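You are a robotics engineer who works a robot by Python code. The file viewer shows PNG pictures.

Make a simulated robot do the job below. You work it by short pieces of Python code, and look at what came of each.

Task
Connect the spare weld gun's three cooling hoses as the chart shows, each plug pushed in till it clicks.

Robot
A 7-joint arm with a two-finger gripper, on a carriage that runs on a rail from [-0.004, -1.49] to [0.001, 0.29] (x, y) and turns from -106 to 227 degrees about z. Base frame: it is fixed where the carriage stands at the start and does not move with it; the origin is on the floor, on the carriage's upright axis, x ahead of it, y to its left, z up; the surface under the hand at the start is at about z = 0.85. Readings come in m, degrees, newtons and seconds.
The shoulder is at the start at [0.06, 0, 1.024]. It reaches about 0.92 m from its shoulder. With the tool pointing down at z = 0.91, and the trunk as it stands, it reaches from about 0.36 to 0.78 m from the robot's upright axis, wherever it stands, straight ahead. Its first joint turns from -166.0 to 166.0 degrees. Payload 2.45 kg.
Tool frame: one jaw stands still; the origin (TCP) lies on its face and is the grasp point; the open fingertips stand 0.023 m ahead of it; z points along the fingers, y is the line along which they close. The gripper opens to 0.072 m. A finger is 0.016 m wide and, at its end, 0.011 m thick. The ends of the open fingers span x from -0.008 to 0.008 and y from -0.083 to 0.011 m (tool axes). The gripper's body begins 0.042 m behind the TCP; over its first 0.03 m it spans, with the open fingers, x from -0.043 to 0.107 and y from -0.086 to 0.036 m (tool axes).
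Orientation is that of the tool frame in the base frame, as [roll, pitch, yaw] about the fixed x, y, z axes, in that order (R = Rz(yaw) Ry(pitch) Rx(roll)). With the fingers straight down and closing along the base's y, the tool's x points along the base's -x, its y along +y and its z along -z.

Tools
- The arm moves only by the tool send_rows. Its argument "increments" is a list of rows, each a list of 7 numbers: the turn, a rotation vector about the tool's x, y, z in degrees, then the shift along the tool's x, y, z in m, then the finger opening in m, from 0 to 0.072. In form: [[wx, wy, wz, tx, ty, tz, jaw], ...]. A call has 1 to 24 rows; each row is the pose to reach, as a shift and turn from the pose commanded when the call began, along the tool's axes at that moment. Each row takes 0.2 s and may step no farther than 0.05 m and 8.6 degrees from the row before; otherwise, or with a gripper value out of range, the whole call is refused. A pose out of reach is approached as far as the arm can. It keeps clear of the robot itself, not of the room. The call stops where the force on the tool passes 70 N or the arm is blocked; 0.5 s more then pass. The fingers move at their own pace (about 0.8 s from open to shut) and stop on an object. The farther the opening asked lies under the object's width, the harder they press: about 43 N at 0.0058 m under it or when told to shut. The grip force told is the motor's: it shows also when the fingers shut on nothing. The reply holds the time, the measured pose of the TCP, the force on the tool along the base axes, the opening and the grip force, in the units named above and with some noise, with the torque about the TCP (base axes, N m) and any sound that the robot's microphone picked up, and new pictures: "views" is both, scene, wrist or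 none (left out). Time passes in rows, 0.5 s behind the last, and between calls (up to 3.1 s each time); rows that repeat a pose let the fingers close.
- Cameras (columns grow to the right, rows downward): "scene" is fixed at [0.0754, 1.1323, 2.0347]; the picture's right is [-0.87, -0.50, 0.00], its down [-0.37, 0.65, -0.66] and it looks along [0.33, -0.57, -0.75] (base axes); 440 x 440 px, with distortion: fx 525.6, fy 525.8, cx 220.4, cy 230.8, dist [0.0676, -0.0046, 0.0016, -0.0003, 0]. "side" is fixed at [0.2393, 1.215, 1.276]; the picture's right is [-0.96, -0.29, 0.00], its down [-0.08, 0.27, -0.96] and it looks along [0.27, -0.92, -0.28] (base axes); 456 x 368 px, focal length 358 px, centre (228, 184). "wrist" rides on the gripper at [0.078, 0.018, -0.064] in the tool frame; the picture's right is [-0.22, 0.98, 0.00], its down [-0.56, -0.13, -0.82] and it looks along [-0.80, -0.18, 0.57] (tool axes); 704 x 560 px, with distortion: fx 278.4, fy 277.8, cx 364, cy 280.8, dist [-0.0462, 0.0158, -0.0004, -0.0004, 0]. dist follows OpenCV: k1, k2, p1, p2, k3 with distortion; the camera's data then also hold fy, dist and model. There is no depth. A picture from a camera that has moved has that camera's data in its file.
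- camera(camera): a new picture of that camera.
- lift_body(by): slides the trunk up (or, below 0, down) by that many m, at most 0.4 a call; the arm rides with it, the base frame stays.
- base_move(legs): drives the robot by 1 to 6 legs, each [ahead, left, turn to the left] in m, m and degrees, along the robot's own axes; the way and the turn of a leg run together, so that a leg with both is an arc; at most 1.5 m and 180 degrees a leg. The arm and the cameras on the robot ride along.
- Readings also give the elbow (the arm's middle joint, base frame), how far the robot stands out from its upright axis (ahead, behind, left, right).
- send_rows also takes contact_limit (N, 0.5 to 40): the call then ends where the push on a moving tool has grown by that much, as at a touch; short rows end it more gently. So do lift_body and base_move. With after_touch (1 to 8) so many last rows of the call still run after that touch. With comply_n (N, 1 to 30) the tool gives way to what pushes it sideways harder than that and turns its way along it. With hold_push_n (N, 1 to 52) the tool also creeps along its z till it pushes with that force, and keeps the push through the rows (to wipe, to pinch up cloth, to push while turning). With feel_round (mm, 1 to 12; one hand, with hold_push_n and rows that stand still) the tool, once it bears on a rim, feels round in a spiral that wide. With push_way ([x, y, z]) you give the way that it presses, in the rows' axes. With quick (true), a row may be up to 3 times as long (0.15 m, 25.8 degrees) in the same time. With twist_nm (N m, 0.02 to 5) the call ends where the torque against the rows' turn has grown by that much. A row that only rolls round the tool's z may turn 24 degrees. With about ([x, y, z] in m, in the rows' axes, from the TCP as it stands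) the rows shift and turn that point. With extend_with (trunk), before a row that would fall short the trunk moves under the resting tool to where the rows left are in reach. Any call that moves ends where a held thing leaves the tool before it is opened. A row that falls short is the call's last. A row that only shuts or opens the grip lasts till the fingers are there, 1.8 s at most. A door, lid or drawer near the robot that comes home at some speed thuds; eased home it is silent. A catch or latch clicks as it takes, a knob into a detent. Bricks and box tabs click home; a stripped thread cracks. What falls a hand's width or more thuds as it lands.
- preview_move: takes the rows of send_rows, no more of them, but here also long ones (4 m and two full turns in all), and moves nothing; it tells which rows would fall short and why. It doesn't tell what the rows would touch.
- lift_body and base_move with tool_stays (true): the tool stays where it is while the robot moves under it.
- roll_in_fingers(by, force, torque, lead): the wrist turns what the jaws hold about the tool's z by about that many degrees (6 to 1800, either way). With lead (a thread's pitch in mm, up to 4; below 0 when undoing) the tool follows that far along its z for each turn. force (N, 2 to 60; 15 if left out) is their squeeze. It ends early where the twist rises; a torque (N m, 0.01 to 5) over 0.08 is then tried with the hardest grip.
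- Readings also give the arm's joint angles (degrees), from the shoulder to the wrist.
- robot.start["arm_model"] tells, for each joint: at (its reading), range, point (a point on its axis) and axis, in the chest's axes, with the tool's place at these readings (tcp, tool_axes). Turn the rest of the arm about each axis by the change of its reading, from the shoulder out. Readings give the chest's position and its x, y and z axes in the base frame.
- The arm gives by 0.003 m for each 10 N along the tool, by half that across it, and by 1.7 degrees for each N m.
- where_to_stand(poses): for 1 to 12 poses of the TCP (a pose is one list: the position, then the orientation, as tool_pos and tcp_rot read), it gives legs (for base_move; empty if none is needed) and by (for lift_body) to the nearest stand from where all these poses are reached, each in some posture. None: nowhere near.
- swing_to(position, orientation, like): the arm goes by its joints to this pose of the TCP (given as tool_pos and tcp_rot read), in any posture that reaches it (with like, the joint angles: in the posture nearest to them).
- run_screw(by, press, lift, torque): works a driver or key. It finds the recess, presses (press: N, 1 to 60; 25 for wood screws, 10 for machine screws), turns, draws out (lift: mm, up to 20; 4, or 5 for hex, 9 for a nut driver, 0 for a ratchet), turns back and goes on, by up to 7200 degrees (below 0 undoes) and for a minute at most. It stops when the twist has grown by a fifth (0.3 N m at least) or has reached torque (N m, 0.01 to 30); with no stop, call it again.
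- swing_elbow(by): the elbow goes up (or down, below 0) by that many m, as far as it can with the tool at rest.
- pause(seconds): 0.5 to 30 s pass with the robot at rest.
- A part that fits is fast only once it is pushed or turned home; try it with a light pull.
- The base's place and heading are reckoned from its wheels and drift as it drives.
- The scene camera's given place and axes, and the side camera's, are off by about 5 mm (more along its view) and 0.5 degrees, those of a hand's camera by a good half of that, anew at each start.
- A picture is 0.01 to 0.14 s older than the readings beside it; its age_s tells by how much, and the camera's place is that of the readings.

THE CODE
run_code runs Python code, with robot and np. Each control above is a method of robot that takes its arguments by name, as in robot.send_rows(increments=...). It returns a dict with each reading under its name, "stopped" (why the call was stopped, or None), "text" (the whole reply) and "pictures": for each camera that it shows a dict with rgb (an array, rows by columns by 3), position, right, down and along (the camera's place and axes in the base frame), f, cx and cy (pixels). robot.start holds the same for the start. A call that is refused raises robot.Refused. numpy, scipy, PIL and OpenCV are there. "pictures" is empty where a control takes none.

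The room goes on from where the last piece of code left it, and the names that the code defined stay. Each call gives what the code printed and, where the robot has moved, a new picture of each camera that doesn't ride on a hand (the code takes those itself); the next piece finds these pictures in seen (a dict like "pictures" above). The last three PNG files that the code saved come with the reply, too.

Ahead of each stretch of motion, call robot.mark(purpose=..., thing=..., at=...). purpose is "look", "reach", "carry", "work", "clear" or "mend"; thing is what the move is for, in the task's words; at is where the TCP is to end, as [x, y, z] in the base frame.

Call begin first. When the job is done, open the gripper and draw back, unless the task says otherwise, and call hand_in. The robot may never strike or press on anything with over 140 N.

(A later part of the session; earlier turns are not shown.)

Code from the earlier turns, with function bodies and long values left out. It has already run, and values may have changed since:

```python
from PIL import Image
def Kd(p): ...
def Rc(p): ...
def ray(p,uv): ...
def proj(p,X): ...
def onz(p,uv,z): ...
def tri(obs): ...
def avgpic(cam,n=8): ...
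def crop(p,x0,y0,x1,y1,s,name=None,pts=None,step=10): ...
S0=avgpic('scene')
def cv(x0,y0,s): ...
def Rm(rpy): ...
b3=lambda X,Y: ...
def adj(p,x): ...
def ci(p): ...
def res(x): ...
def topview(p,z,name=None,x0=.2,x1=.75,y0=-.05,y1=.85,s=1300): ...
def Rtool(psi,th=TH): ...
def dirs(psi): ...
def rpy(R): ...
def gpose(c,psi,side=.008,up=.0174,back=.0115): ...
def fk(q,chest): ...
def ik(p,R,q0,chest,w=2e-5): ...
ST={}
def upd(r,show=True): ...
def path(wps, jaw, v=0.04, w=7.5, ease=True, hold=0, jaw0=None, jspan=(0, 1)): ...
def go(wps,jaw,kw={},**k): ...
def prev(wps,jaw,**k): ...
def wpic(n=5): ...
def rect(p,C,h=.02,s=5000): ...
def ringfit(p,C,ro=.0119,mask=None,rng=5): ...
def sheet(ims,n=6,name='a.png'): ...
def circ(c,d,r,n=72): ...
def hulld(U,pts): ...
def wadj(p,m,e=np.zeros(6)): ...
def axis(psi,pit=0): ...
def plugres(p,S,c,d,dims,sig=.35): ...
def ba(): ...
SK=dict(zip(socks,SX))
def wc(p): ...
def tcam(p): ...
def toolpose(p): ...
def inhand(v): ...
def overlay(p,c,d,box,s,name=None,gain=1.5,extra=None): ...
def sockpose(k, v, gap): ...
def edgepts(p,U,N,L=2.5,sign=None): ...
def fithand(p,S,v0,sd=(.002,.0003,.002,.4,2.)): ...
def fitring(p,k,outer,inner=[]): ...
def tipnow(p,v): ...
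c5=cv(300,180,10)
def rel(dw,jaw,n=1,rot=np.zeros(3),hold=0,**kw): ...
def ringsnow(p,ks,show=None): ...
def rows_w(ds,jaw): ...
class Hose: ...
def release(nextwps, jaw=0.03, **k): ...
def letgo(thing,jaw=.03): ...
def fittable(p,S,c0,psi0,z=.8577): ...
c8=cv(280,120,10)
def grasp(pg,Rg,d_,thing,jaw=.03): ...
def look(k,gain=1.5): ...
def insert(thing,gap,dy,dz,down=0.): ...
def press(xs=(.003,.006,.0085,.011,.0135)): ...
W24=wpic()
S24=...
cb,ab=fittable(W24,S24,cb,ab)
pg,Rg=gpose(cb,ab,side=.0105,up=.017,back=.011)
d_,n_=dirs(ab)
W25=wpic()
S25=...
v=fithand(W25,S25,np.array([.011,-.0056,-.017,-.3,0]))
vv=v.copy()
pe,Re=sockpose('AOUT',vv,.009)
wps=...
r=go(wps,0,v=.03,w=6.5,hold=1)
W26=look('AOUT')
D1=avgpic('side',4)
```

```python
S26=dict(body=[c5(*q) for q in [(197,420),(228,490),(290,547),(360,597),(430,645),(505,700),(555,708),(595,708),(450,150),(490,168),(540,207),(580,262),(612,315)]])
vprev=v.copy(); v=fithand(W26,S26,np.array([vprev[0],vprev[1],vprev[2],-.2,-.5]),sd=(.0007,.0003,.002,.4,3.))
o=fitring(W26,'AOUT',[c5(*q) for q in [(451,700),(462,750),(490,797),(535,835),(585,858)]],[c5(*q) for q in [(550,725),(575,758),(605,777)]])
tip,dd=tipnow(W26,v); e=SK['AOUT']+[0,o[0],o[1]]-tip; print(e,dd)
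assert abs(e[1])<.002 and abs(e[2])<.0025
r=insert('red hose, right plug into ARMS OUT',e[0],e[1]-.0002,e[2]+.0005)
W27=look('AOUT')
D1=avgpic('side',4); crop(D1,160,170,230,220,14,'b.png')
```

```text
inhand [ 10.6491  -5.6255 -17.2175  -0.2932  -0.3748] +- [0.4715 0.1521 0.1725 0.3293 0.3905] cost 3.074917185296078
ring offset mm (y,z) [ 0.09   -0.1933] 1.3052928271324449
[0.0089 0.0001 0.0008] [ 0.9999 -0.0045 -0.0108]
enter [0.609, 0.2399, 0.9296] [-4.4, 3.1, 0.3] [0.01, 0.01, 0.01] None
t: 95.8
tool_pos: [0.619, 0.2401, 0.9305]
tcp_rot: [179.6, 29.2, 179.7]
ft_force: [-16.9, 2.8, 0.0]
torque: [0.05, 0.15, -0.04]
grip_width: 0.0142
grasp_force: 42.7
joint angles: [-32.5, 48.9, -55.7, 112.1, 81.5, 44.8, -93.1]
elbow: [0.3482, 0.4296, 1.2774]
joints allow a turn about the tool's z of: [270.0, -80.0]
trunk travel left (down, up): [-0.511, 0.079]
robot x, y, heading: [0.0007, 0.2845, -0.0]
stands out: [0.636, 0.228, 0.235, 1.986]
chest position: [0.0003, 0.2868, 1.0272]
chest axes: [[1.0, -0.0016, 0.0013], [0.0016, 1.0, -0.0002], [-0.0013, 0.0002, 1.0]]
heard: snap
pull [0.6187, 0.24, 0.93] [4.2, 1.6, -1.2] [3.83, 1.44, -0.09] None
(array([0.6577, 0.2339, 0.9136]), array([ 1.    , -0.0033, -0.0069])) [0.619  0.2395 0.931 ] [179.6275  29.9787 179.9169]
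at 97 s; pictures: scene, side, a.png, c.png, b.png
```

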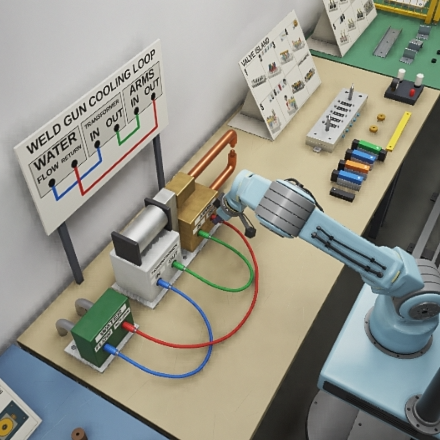

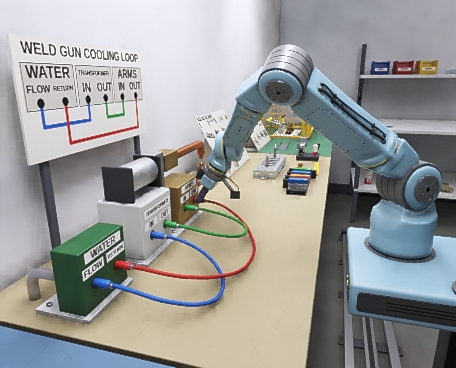

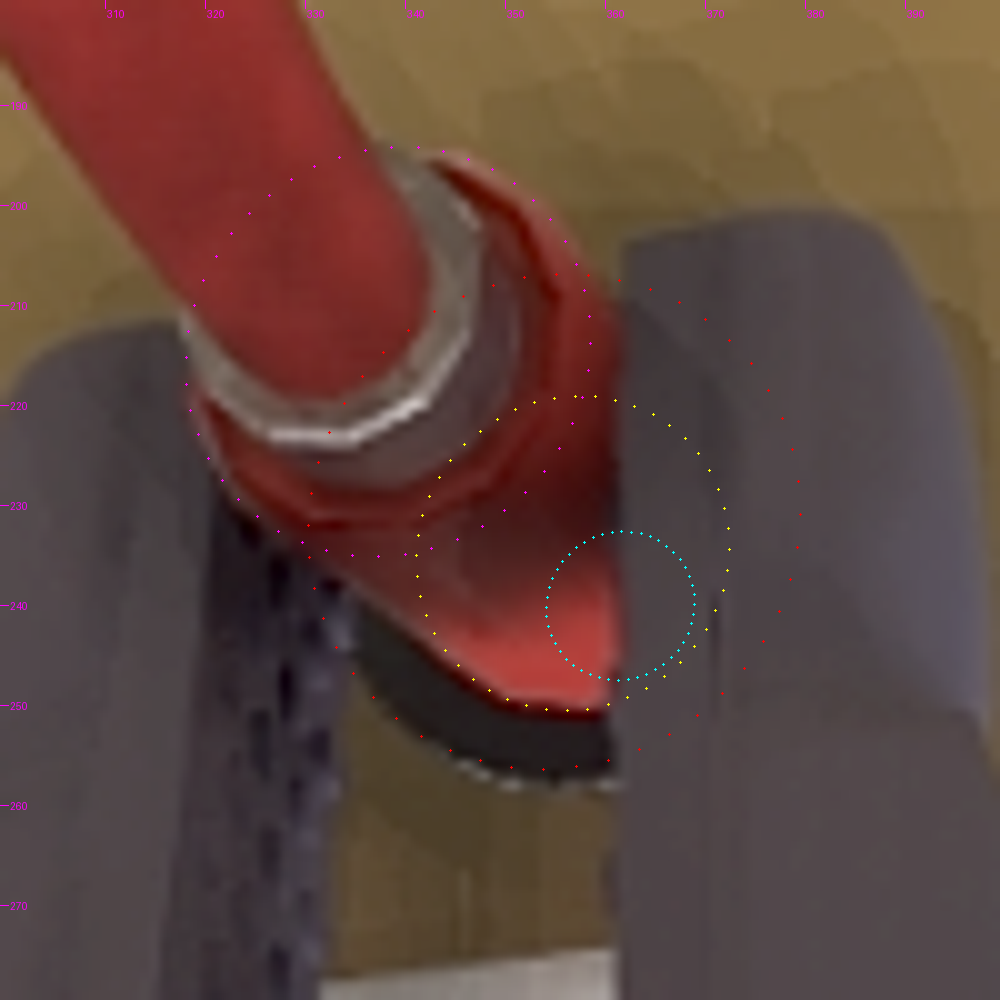

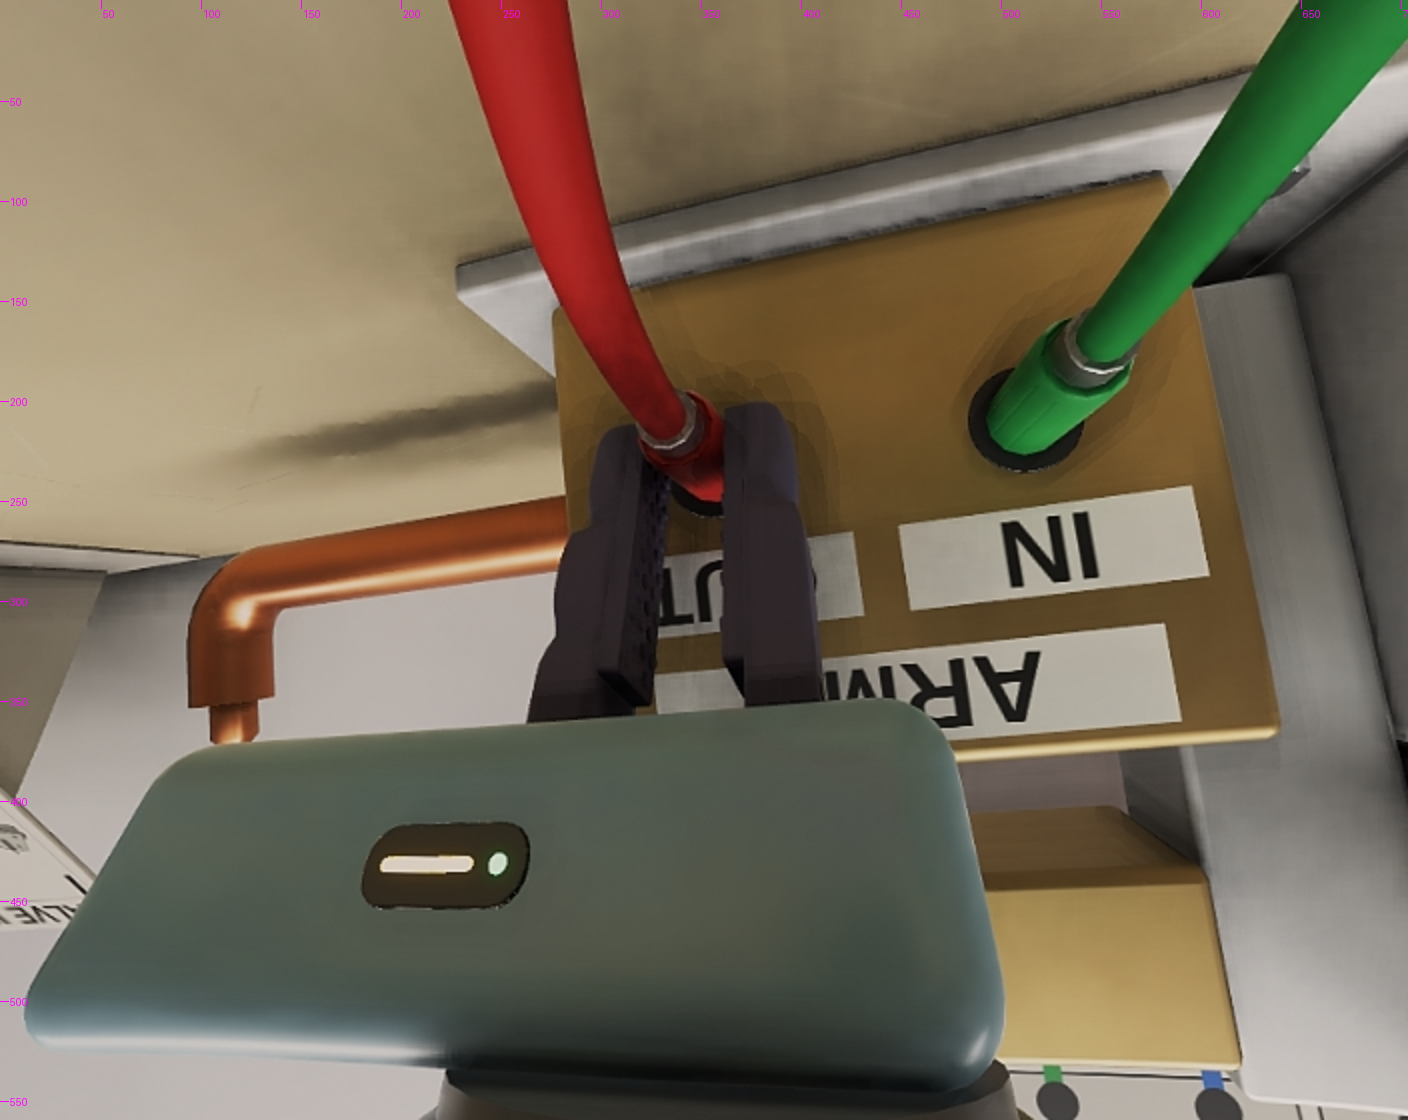

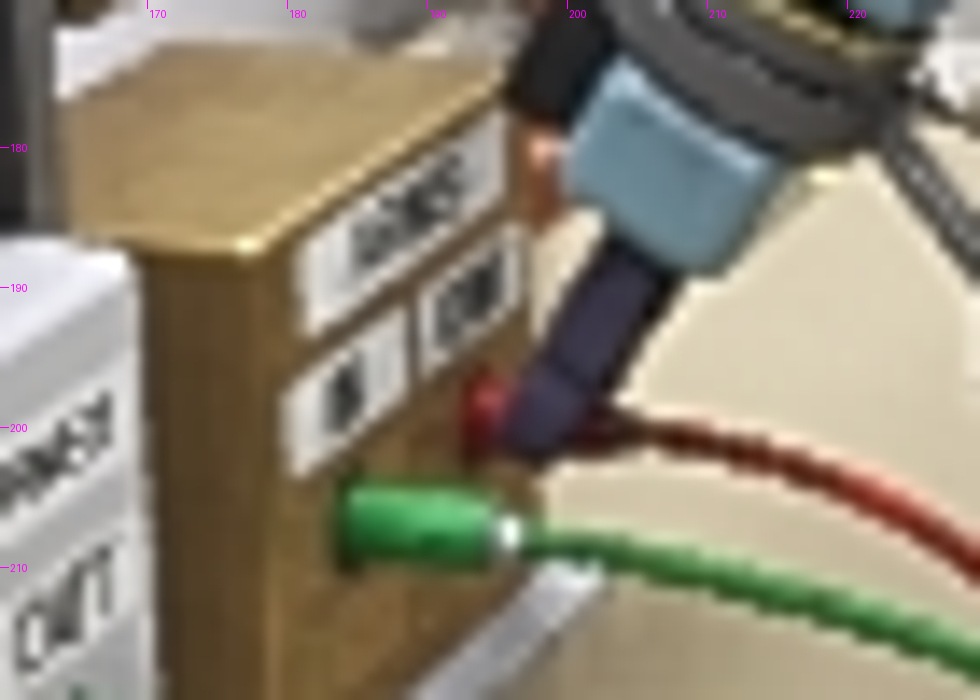

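```python
end=np.array([.49,.245,1.08]); p,R=ST['p'].copy(),ST['R']
robot.mark(purpose='clear',thing='red hose, right plug',at=list(end))
rows=[[0,0,0,0,0,0,.028]]+rows_w([[0,.004,.004]],.028)+path([(p+[-.010,.004,.028],R),(end,R)],.072,jaw0=.028,jspan=(.2,.9),v=.035)
print(robot.preview_move(increments=rows)['text'])
r=upd(robot.send_rows(increments=rows))
W28=wpic(); crop(W28,0,0,704,560,2,'a.png',step=50)
D1=avgpic('side',6); crop(D1,70,170,320,330,5,'b.png')
S1=avgpic('scene',6)
im=Image.new('RGB',(1320,660)); im.paste(Image.fromarray(S0['rgb']).resize((660,660),Image.LANCZOS),(0,0)); im.paste(Image.fromarray(S1['rgb']).resize((660,660),Image.LANCZOS),(660,0)); im.save('c.png')
```

```text
every row is in reach
t: 99.6
tool_pos: [0.4878, 0.2452, 1.0805]
tcp_rot: [-179.8, 29.9, 179.8]
ft_force: [0.3, -0.5, 0.3]
torque: [-0.01, 0.03, 0.01]
grip_width: 0.0719
grasp_force: 0.1
joint angles: [-63.0, 23.1, -85.4, 127.6, 52.1, 40.7, -75.1]
elbow: [0.1717, 0.411, 1.4013]
joints allow a turn about the tool's z of: [320.0, -140.0]
trunk travel left (down, up): [-0.512, 0.078]
robot x, y, heading: [0.0007, 0.2844, -0.0]
stands out: [0.505, 0.228, 0.234, 1.986]
chest position: [0.0016, 0.2867, 1.0285]
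chest axes: [[1.0, -0.0016, -0.0002], [0.0016, 1.0, 0.0], [0.0002, 0.0, 1.0]]
at 100 s; pictures: scene, side, a.png, b.png, c.png
```

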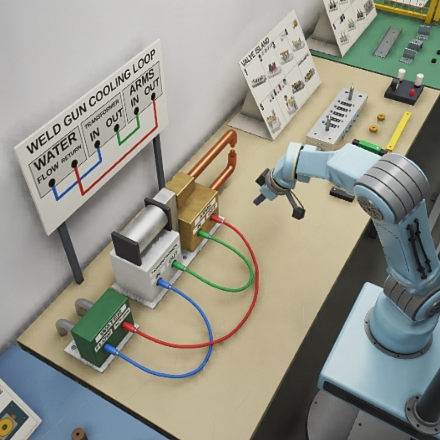

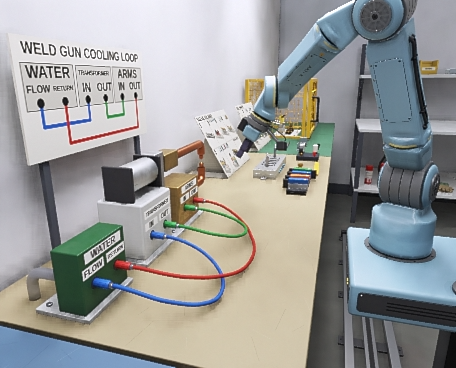

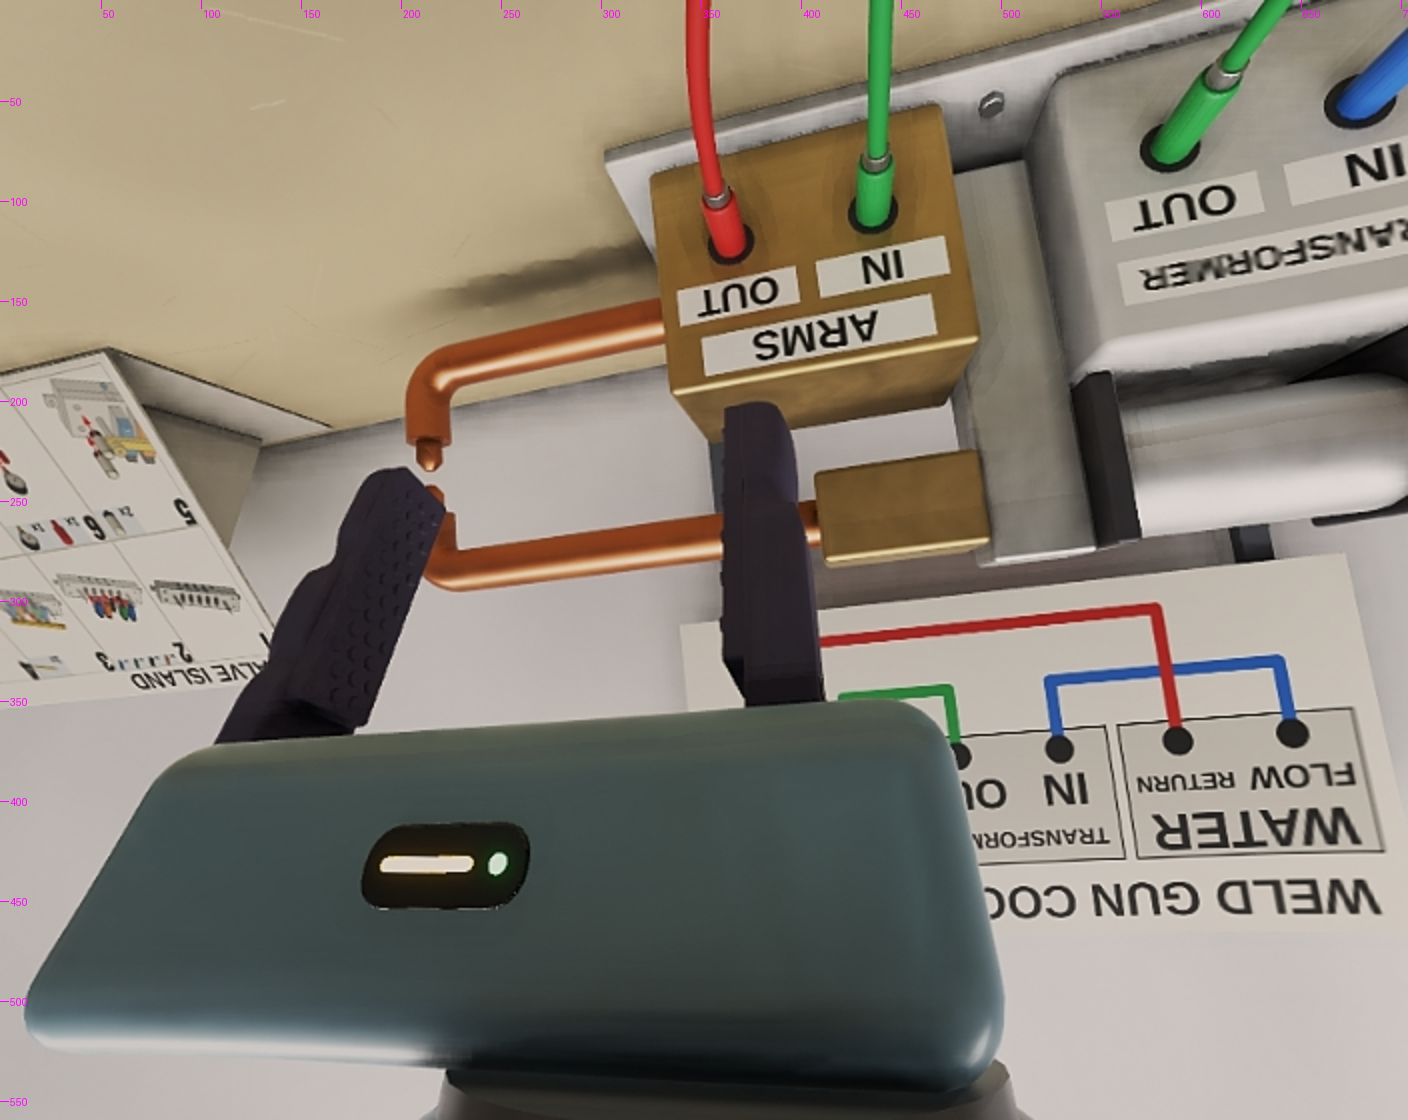

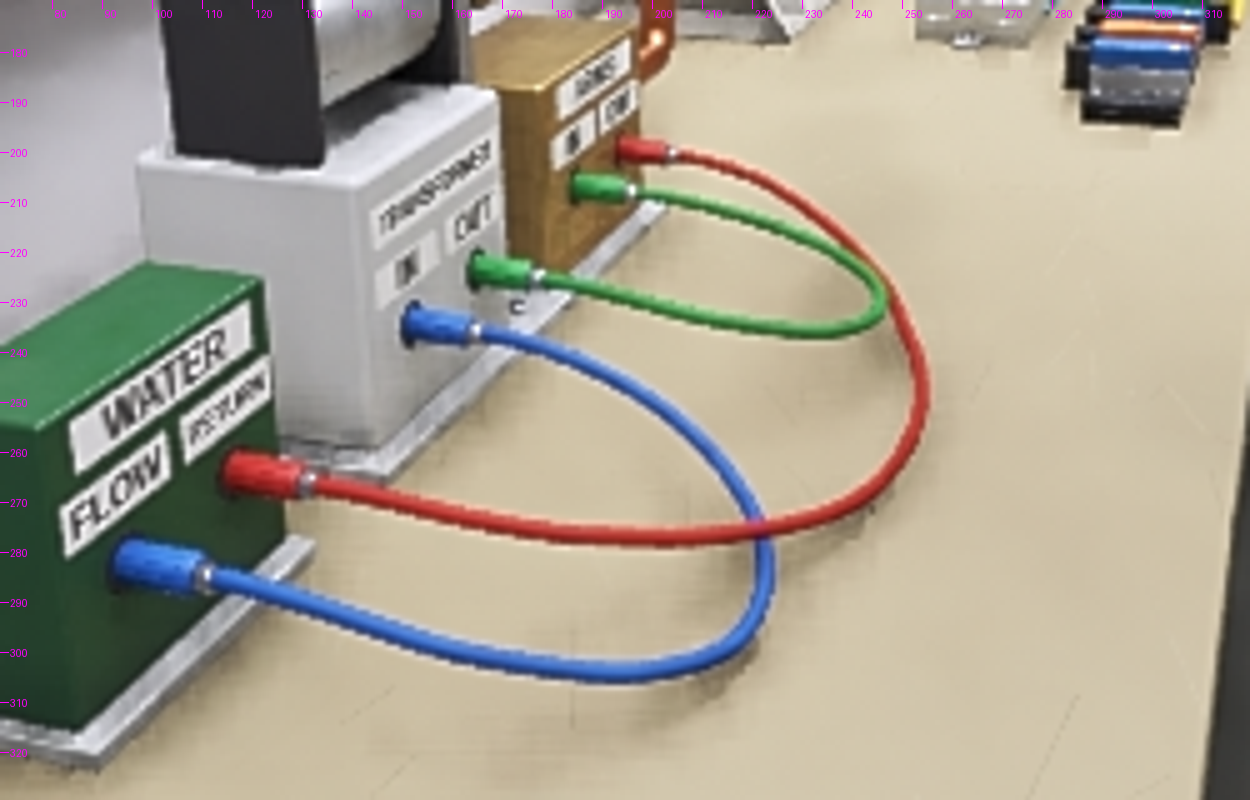

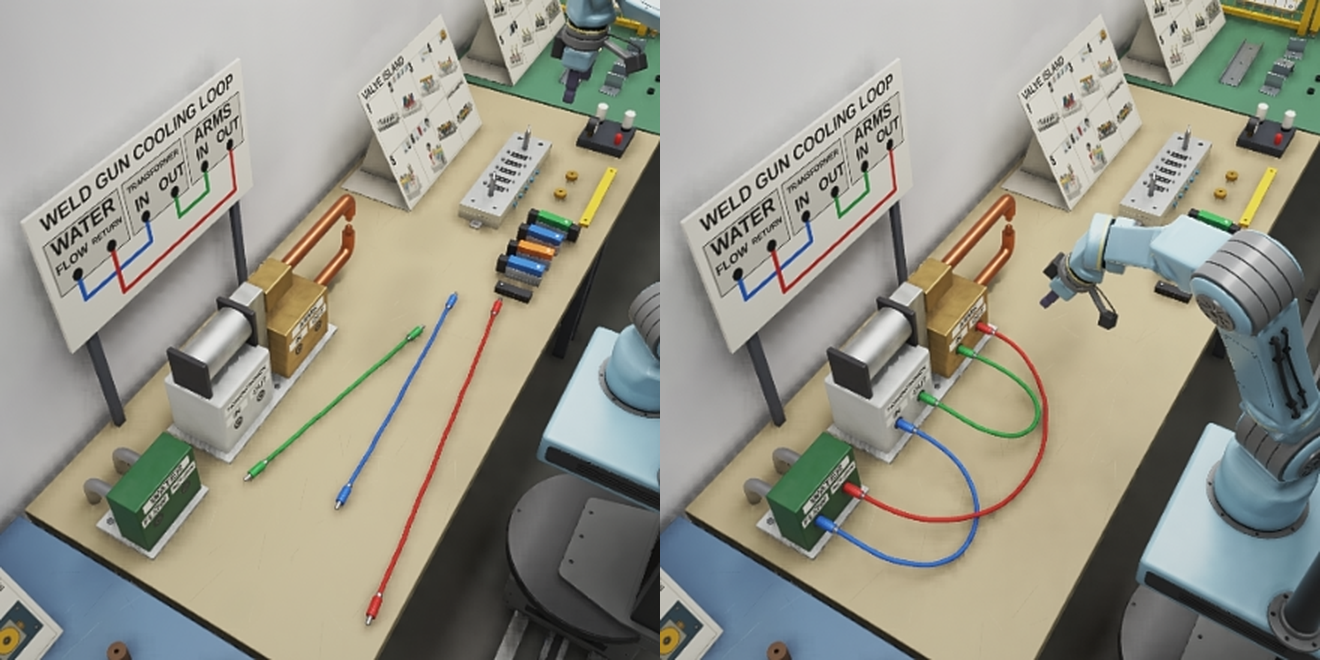

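Request:
hand_in()

```text
Handed in.
```

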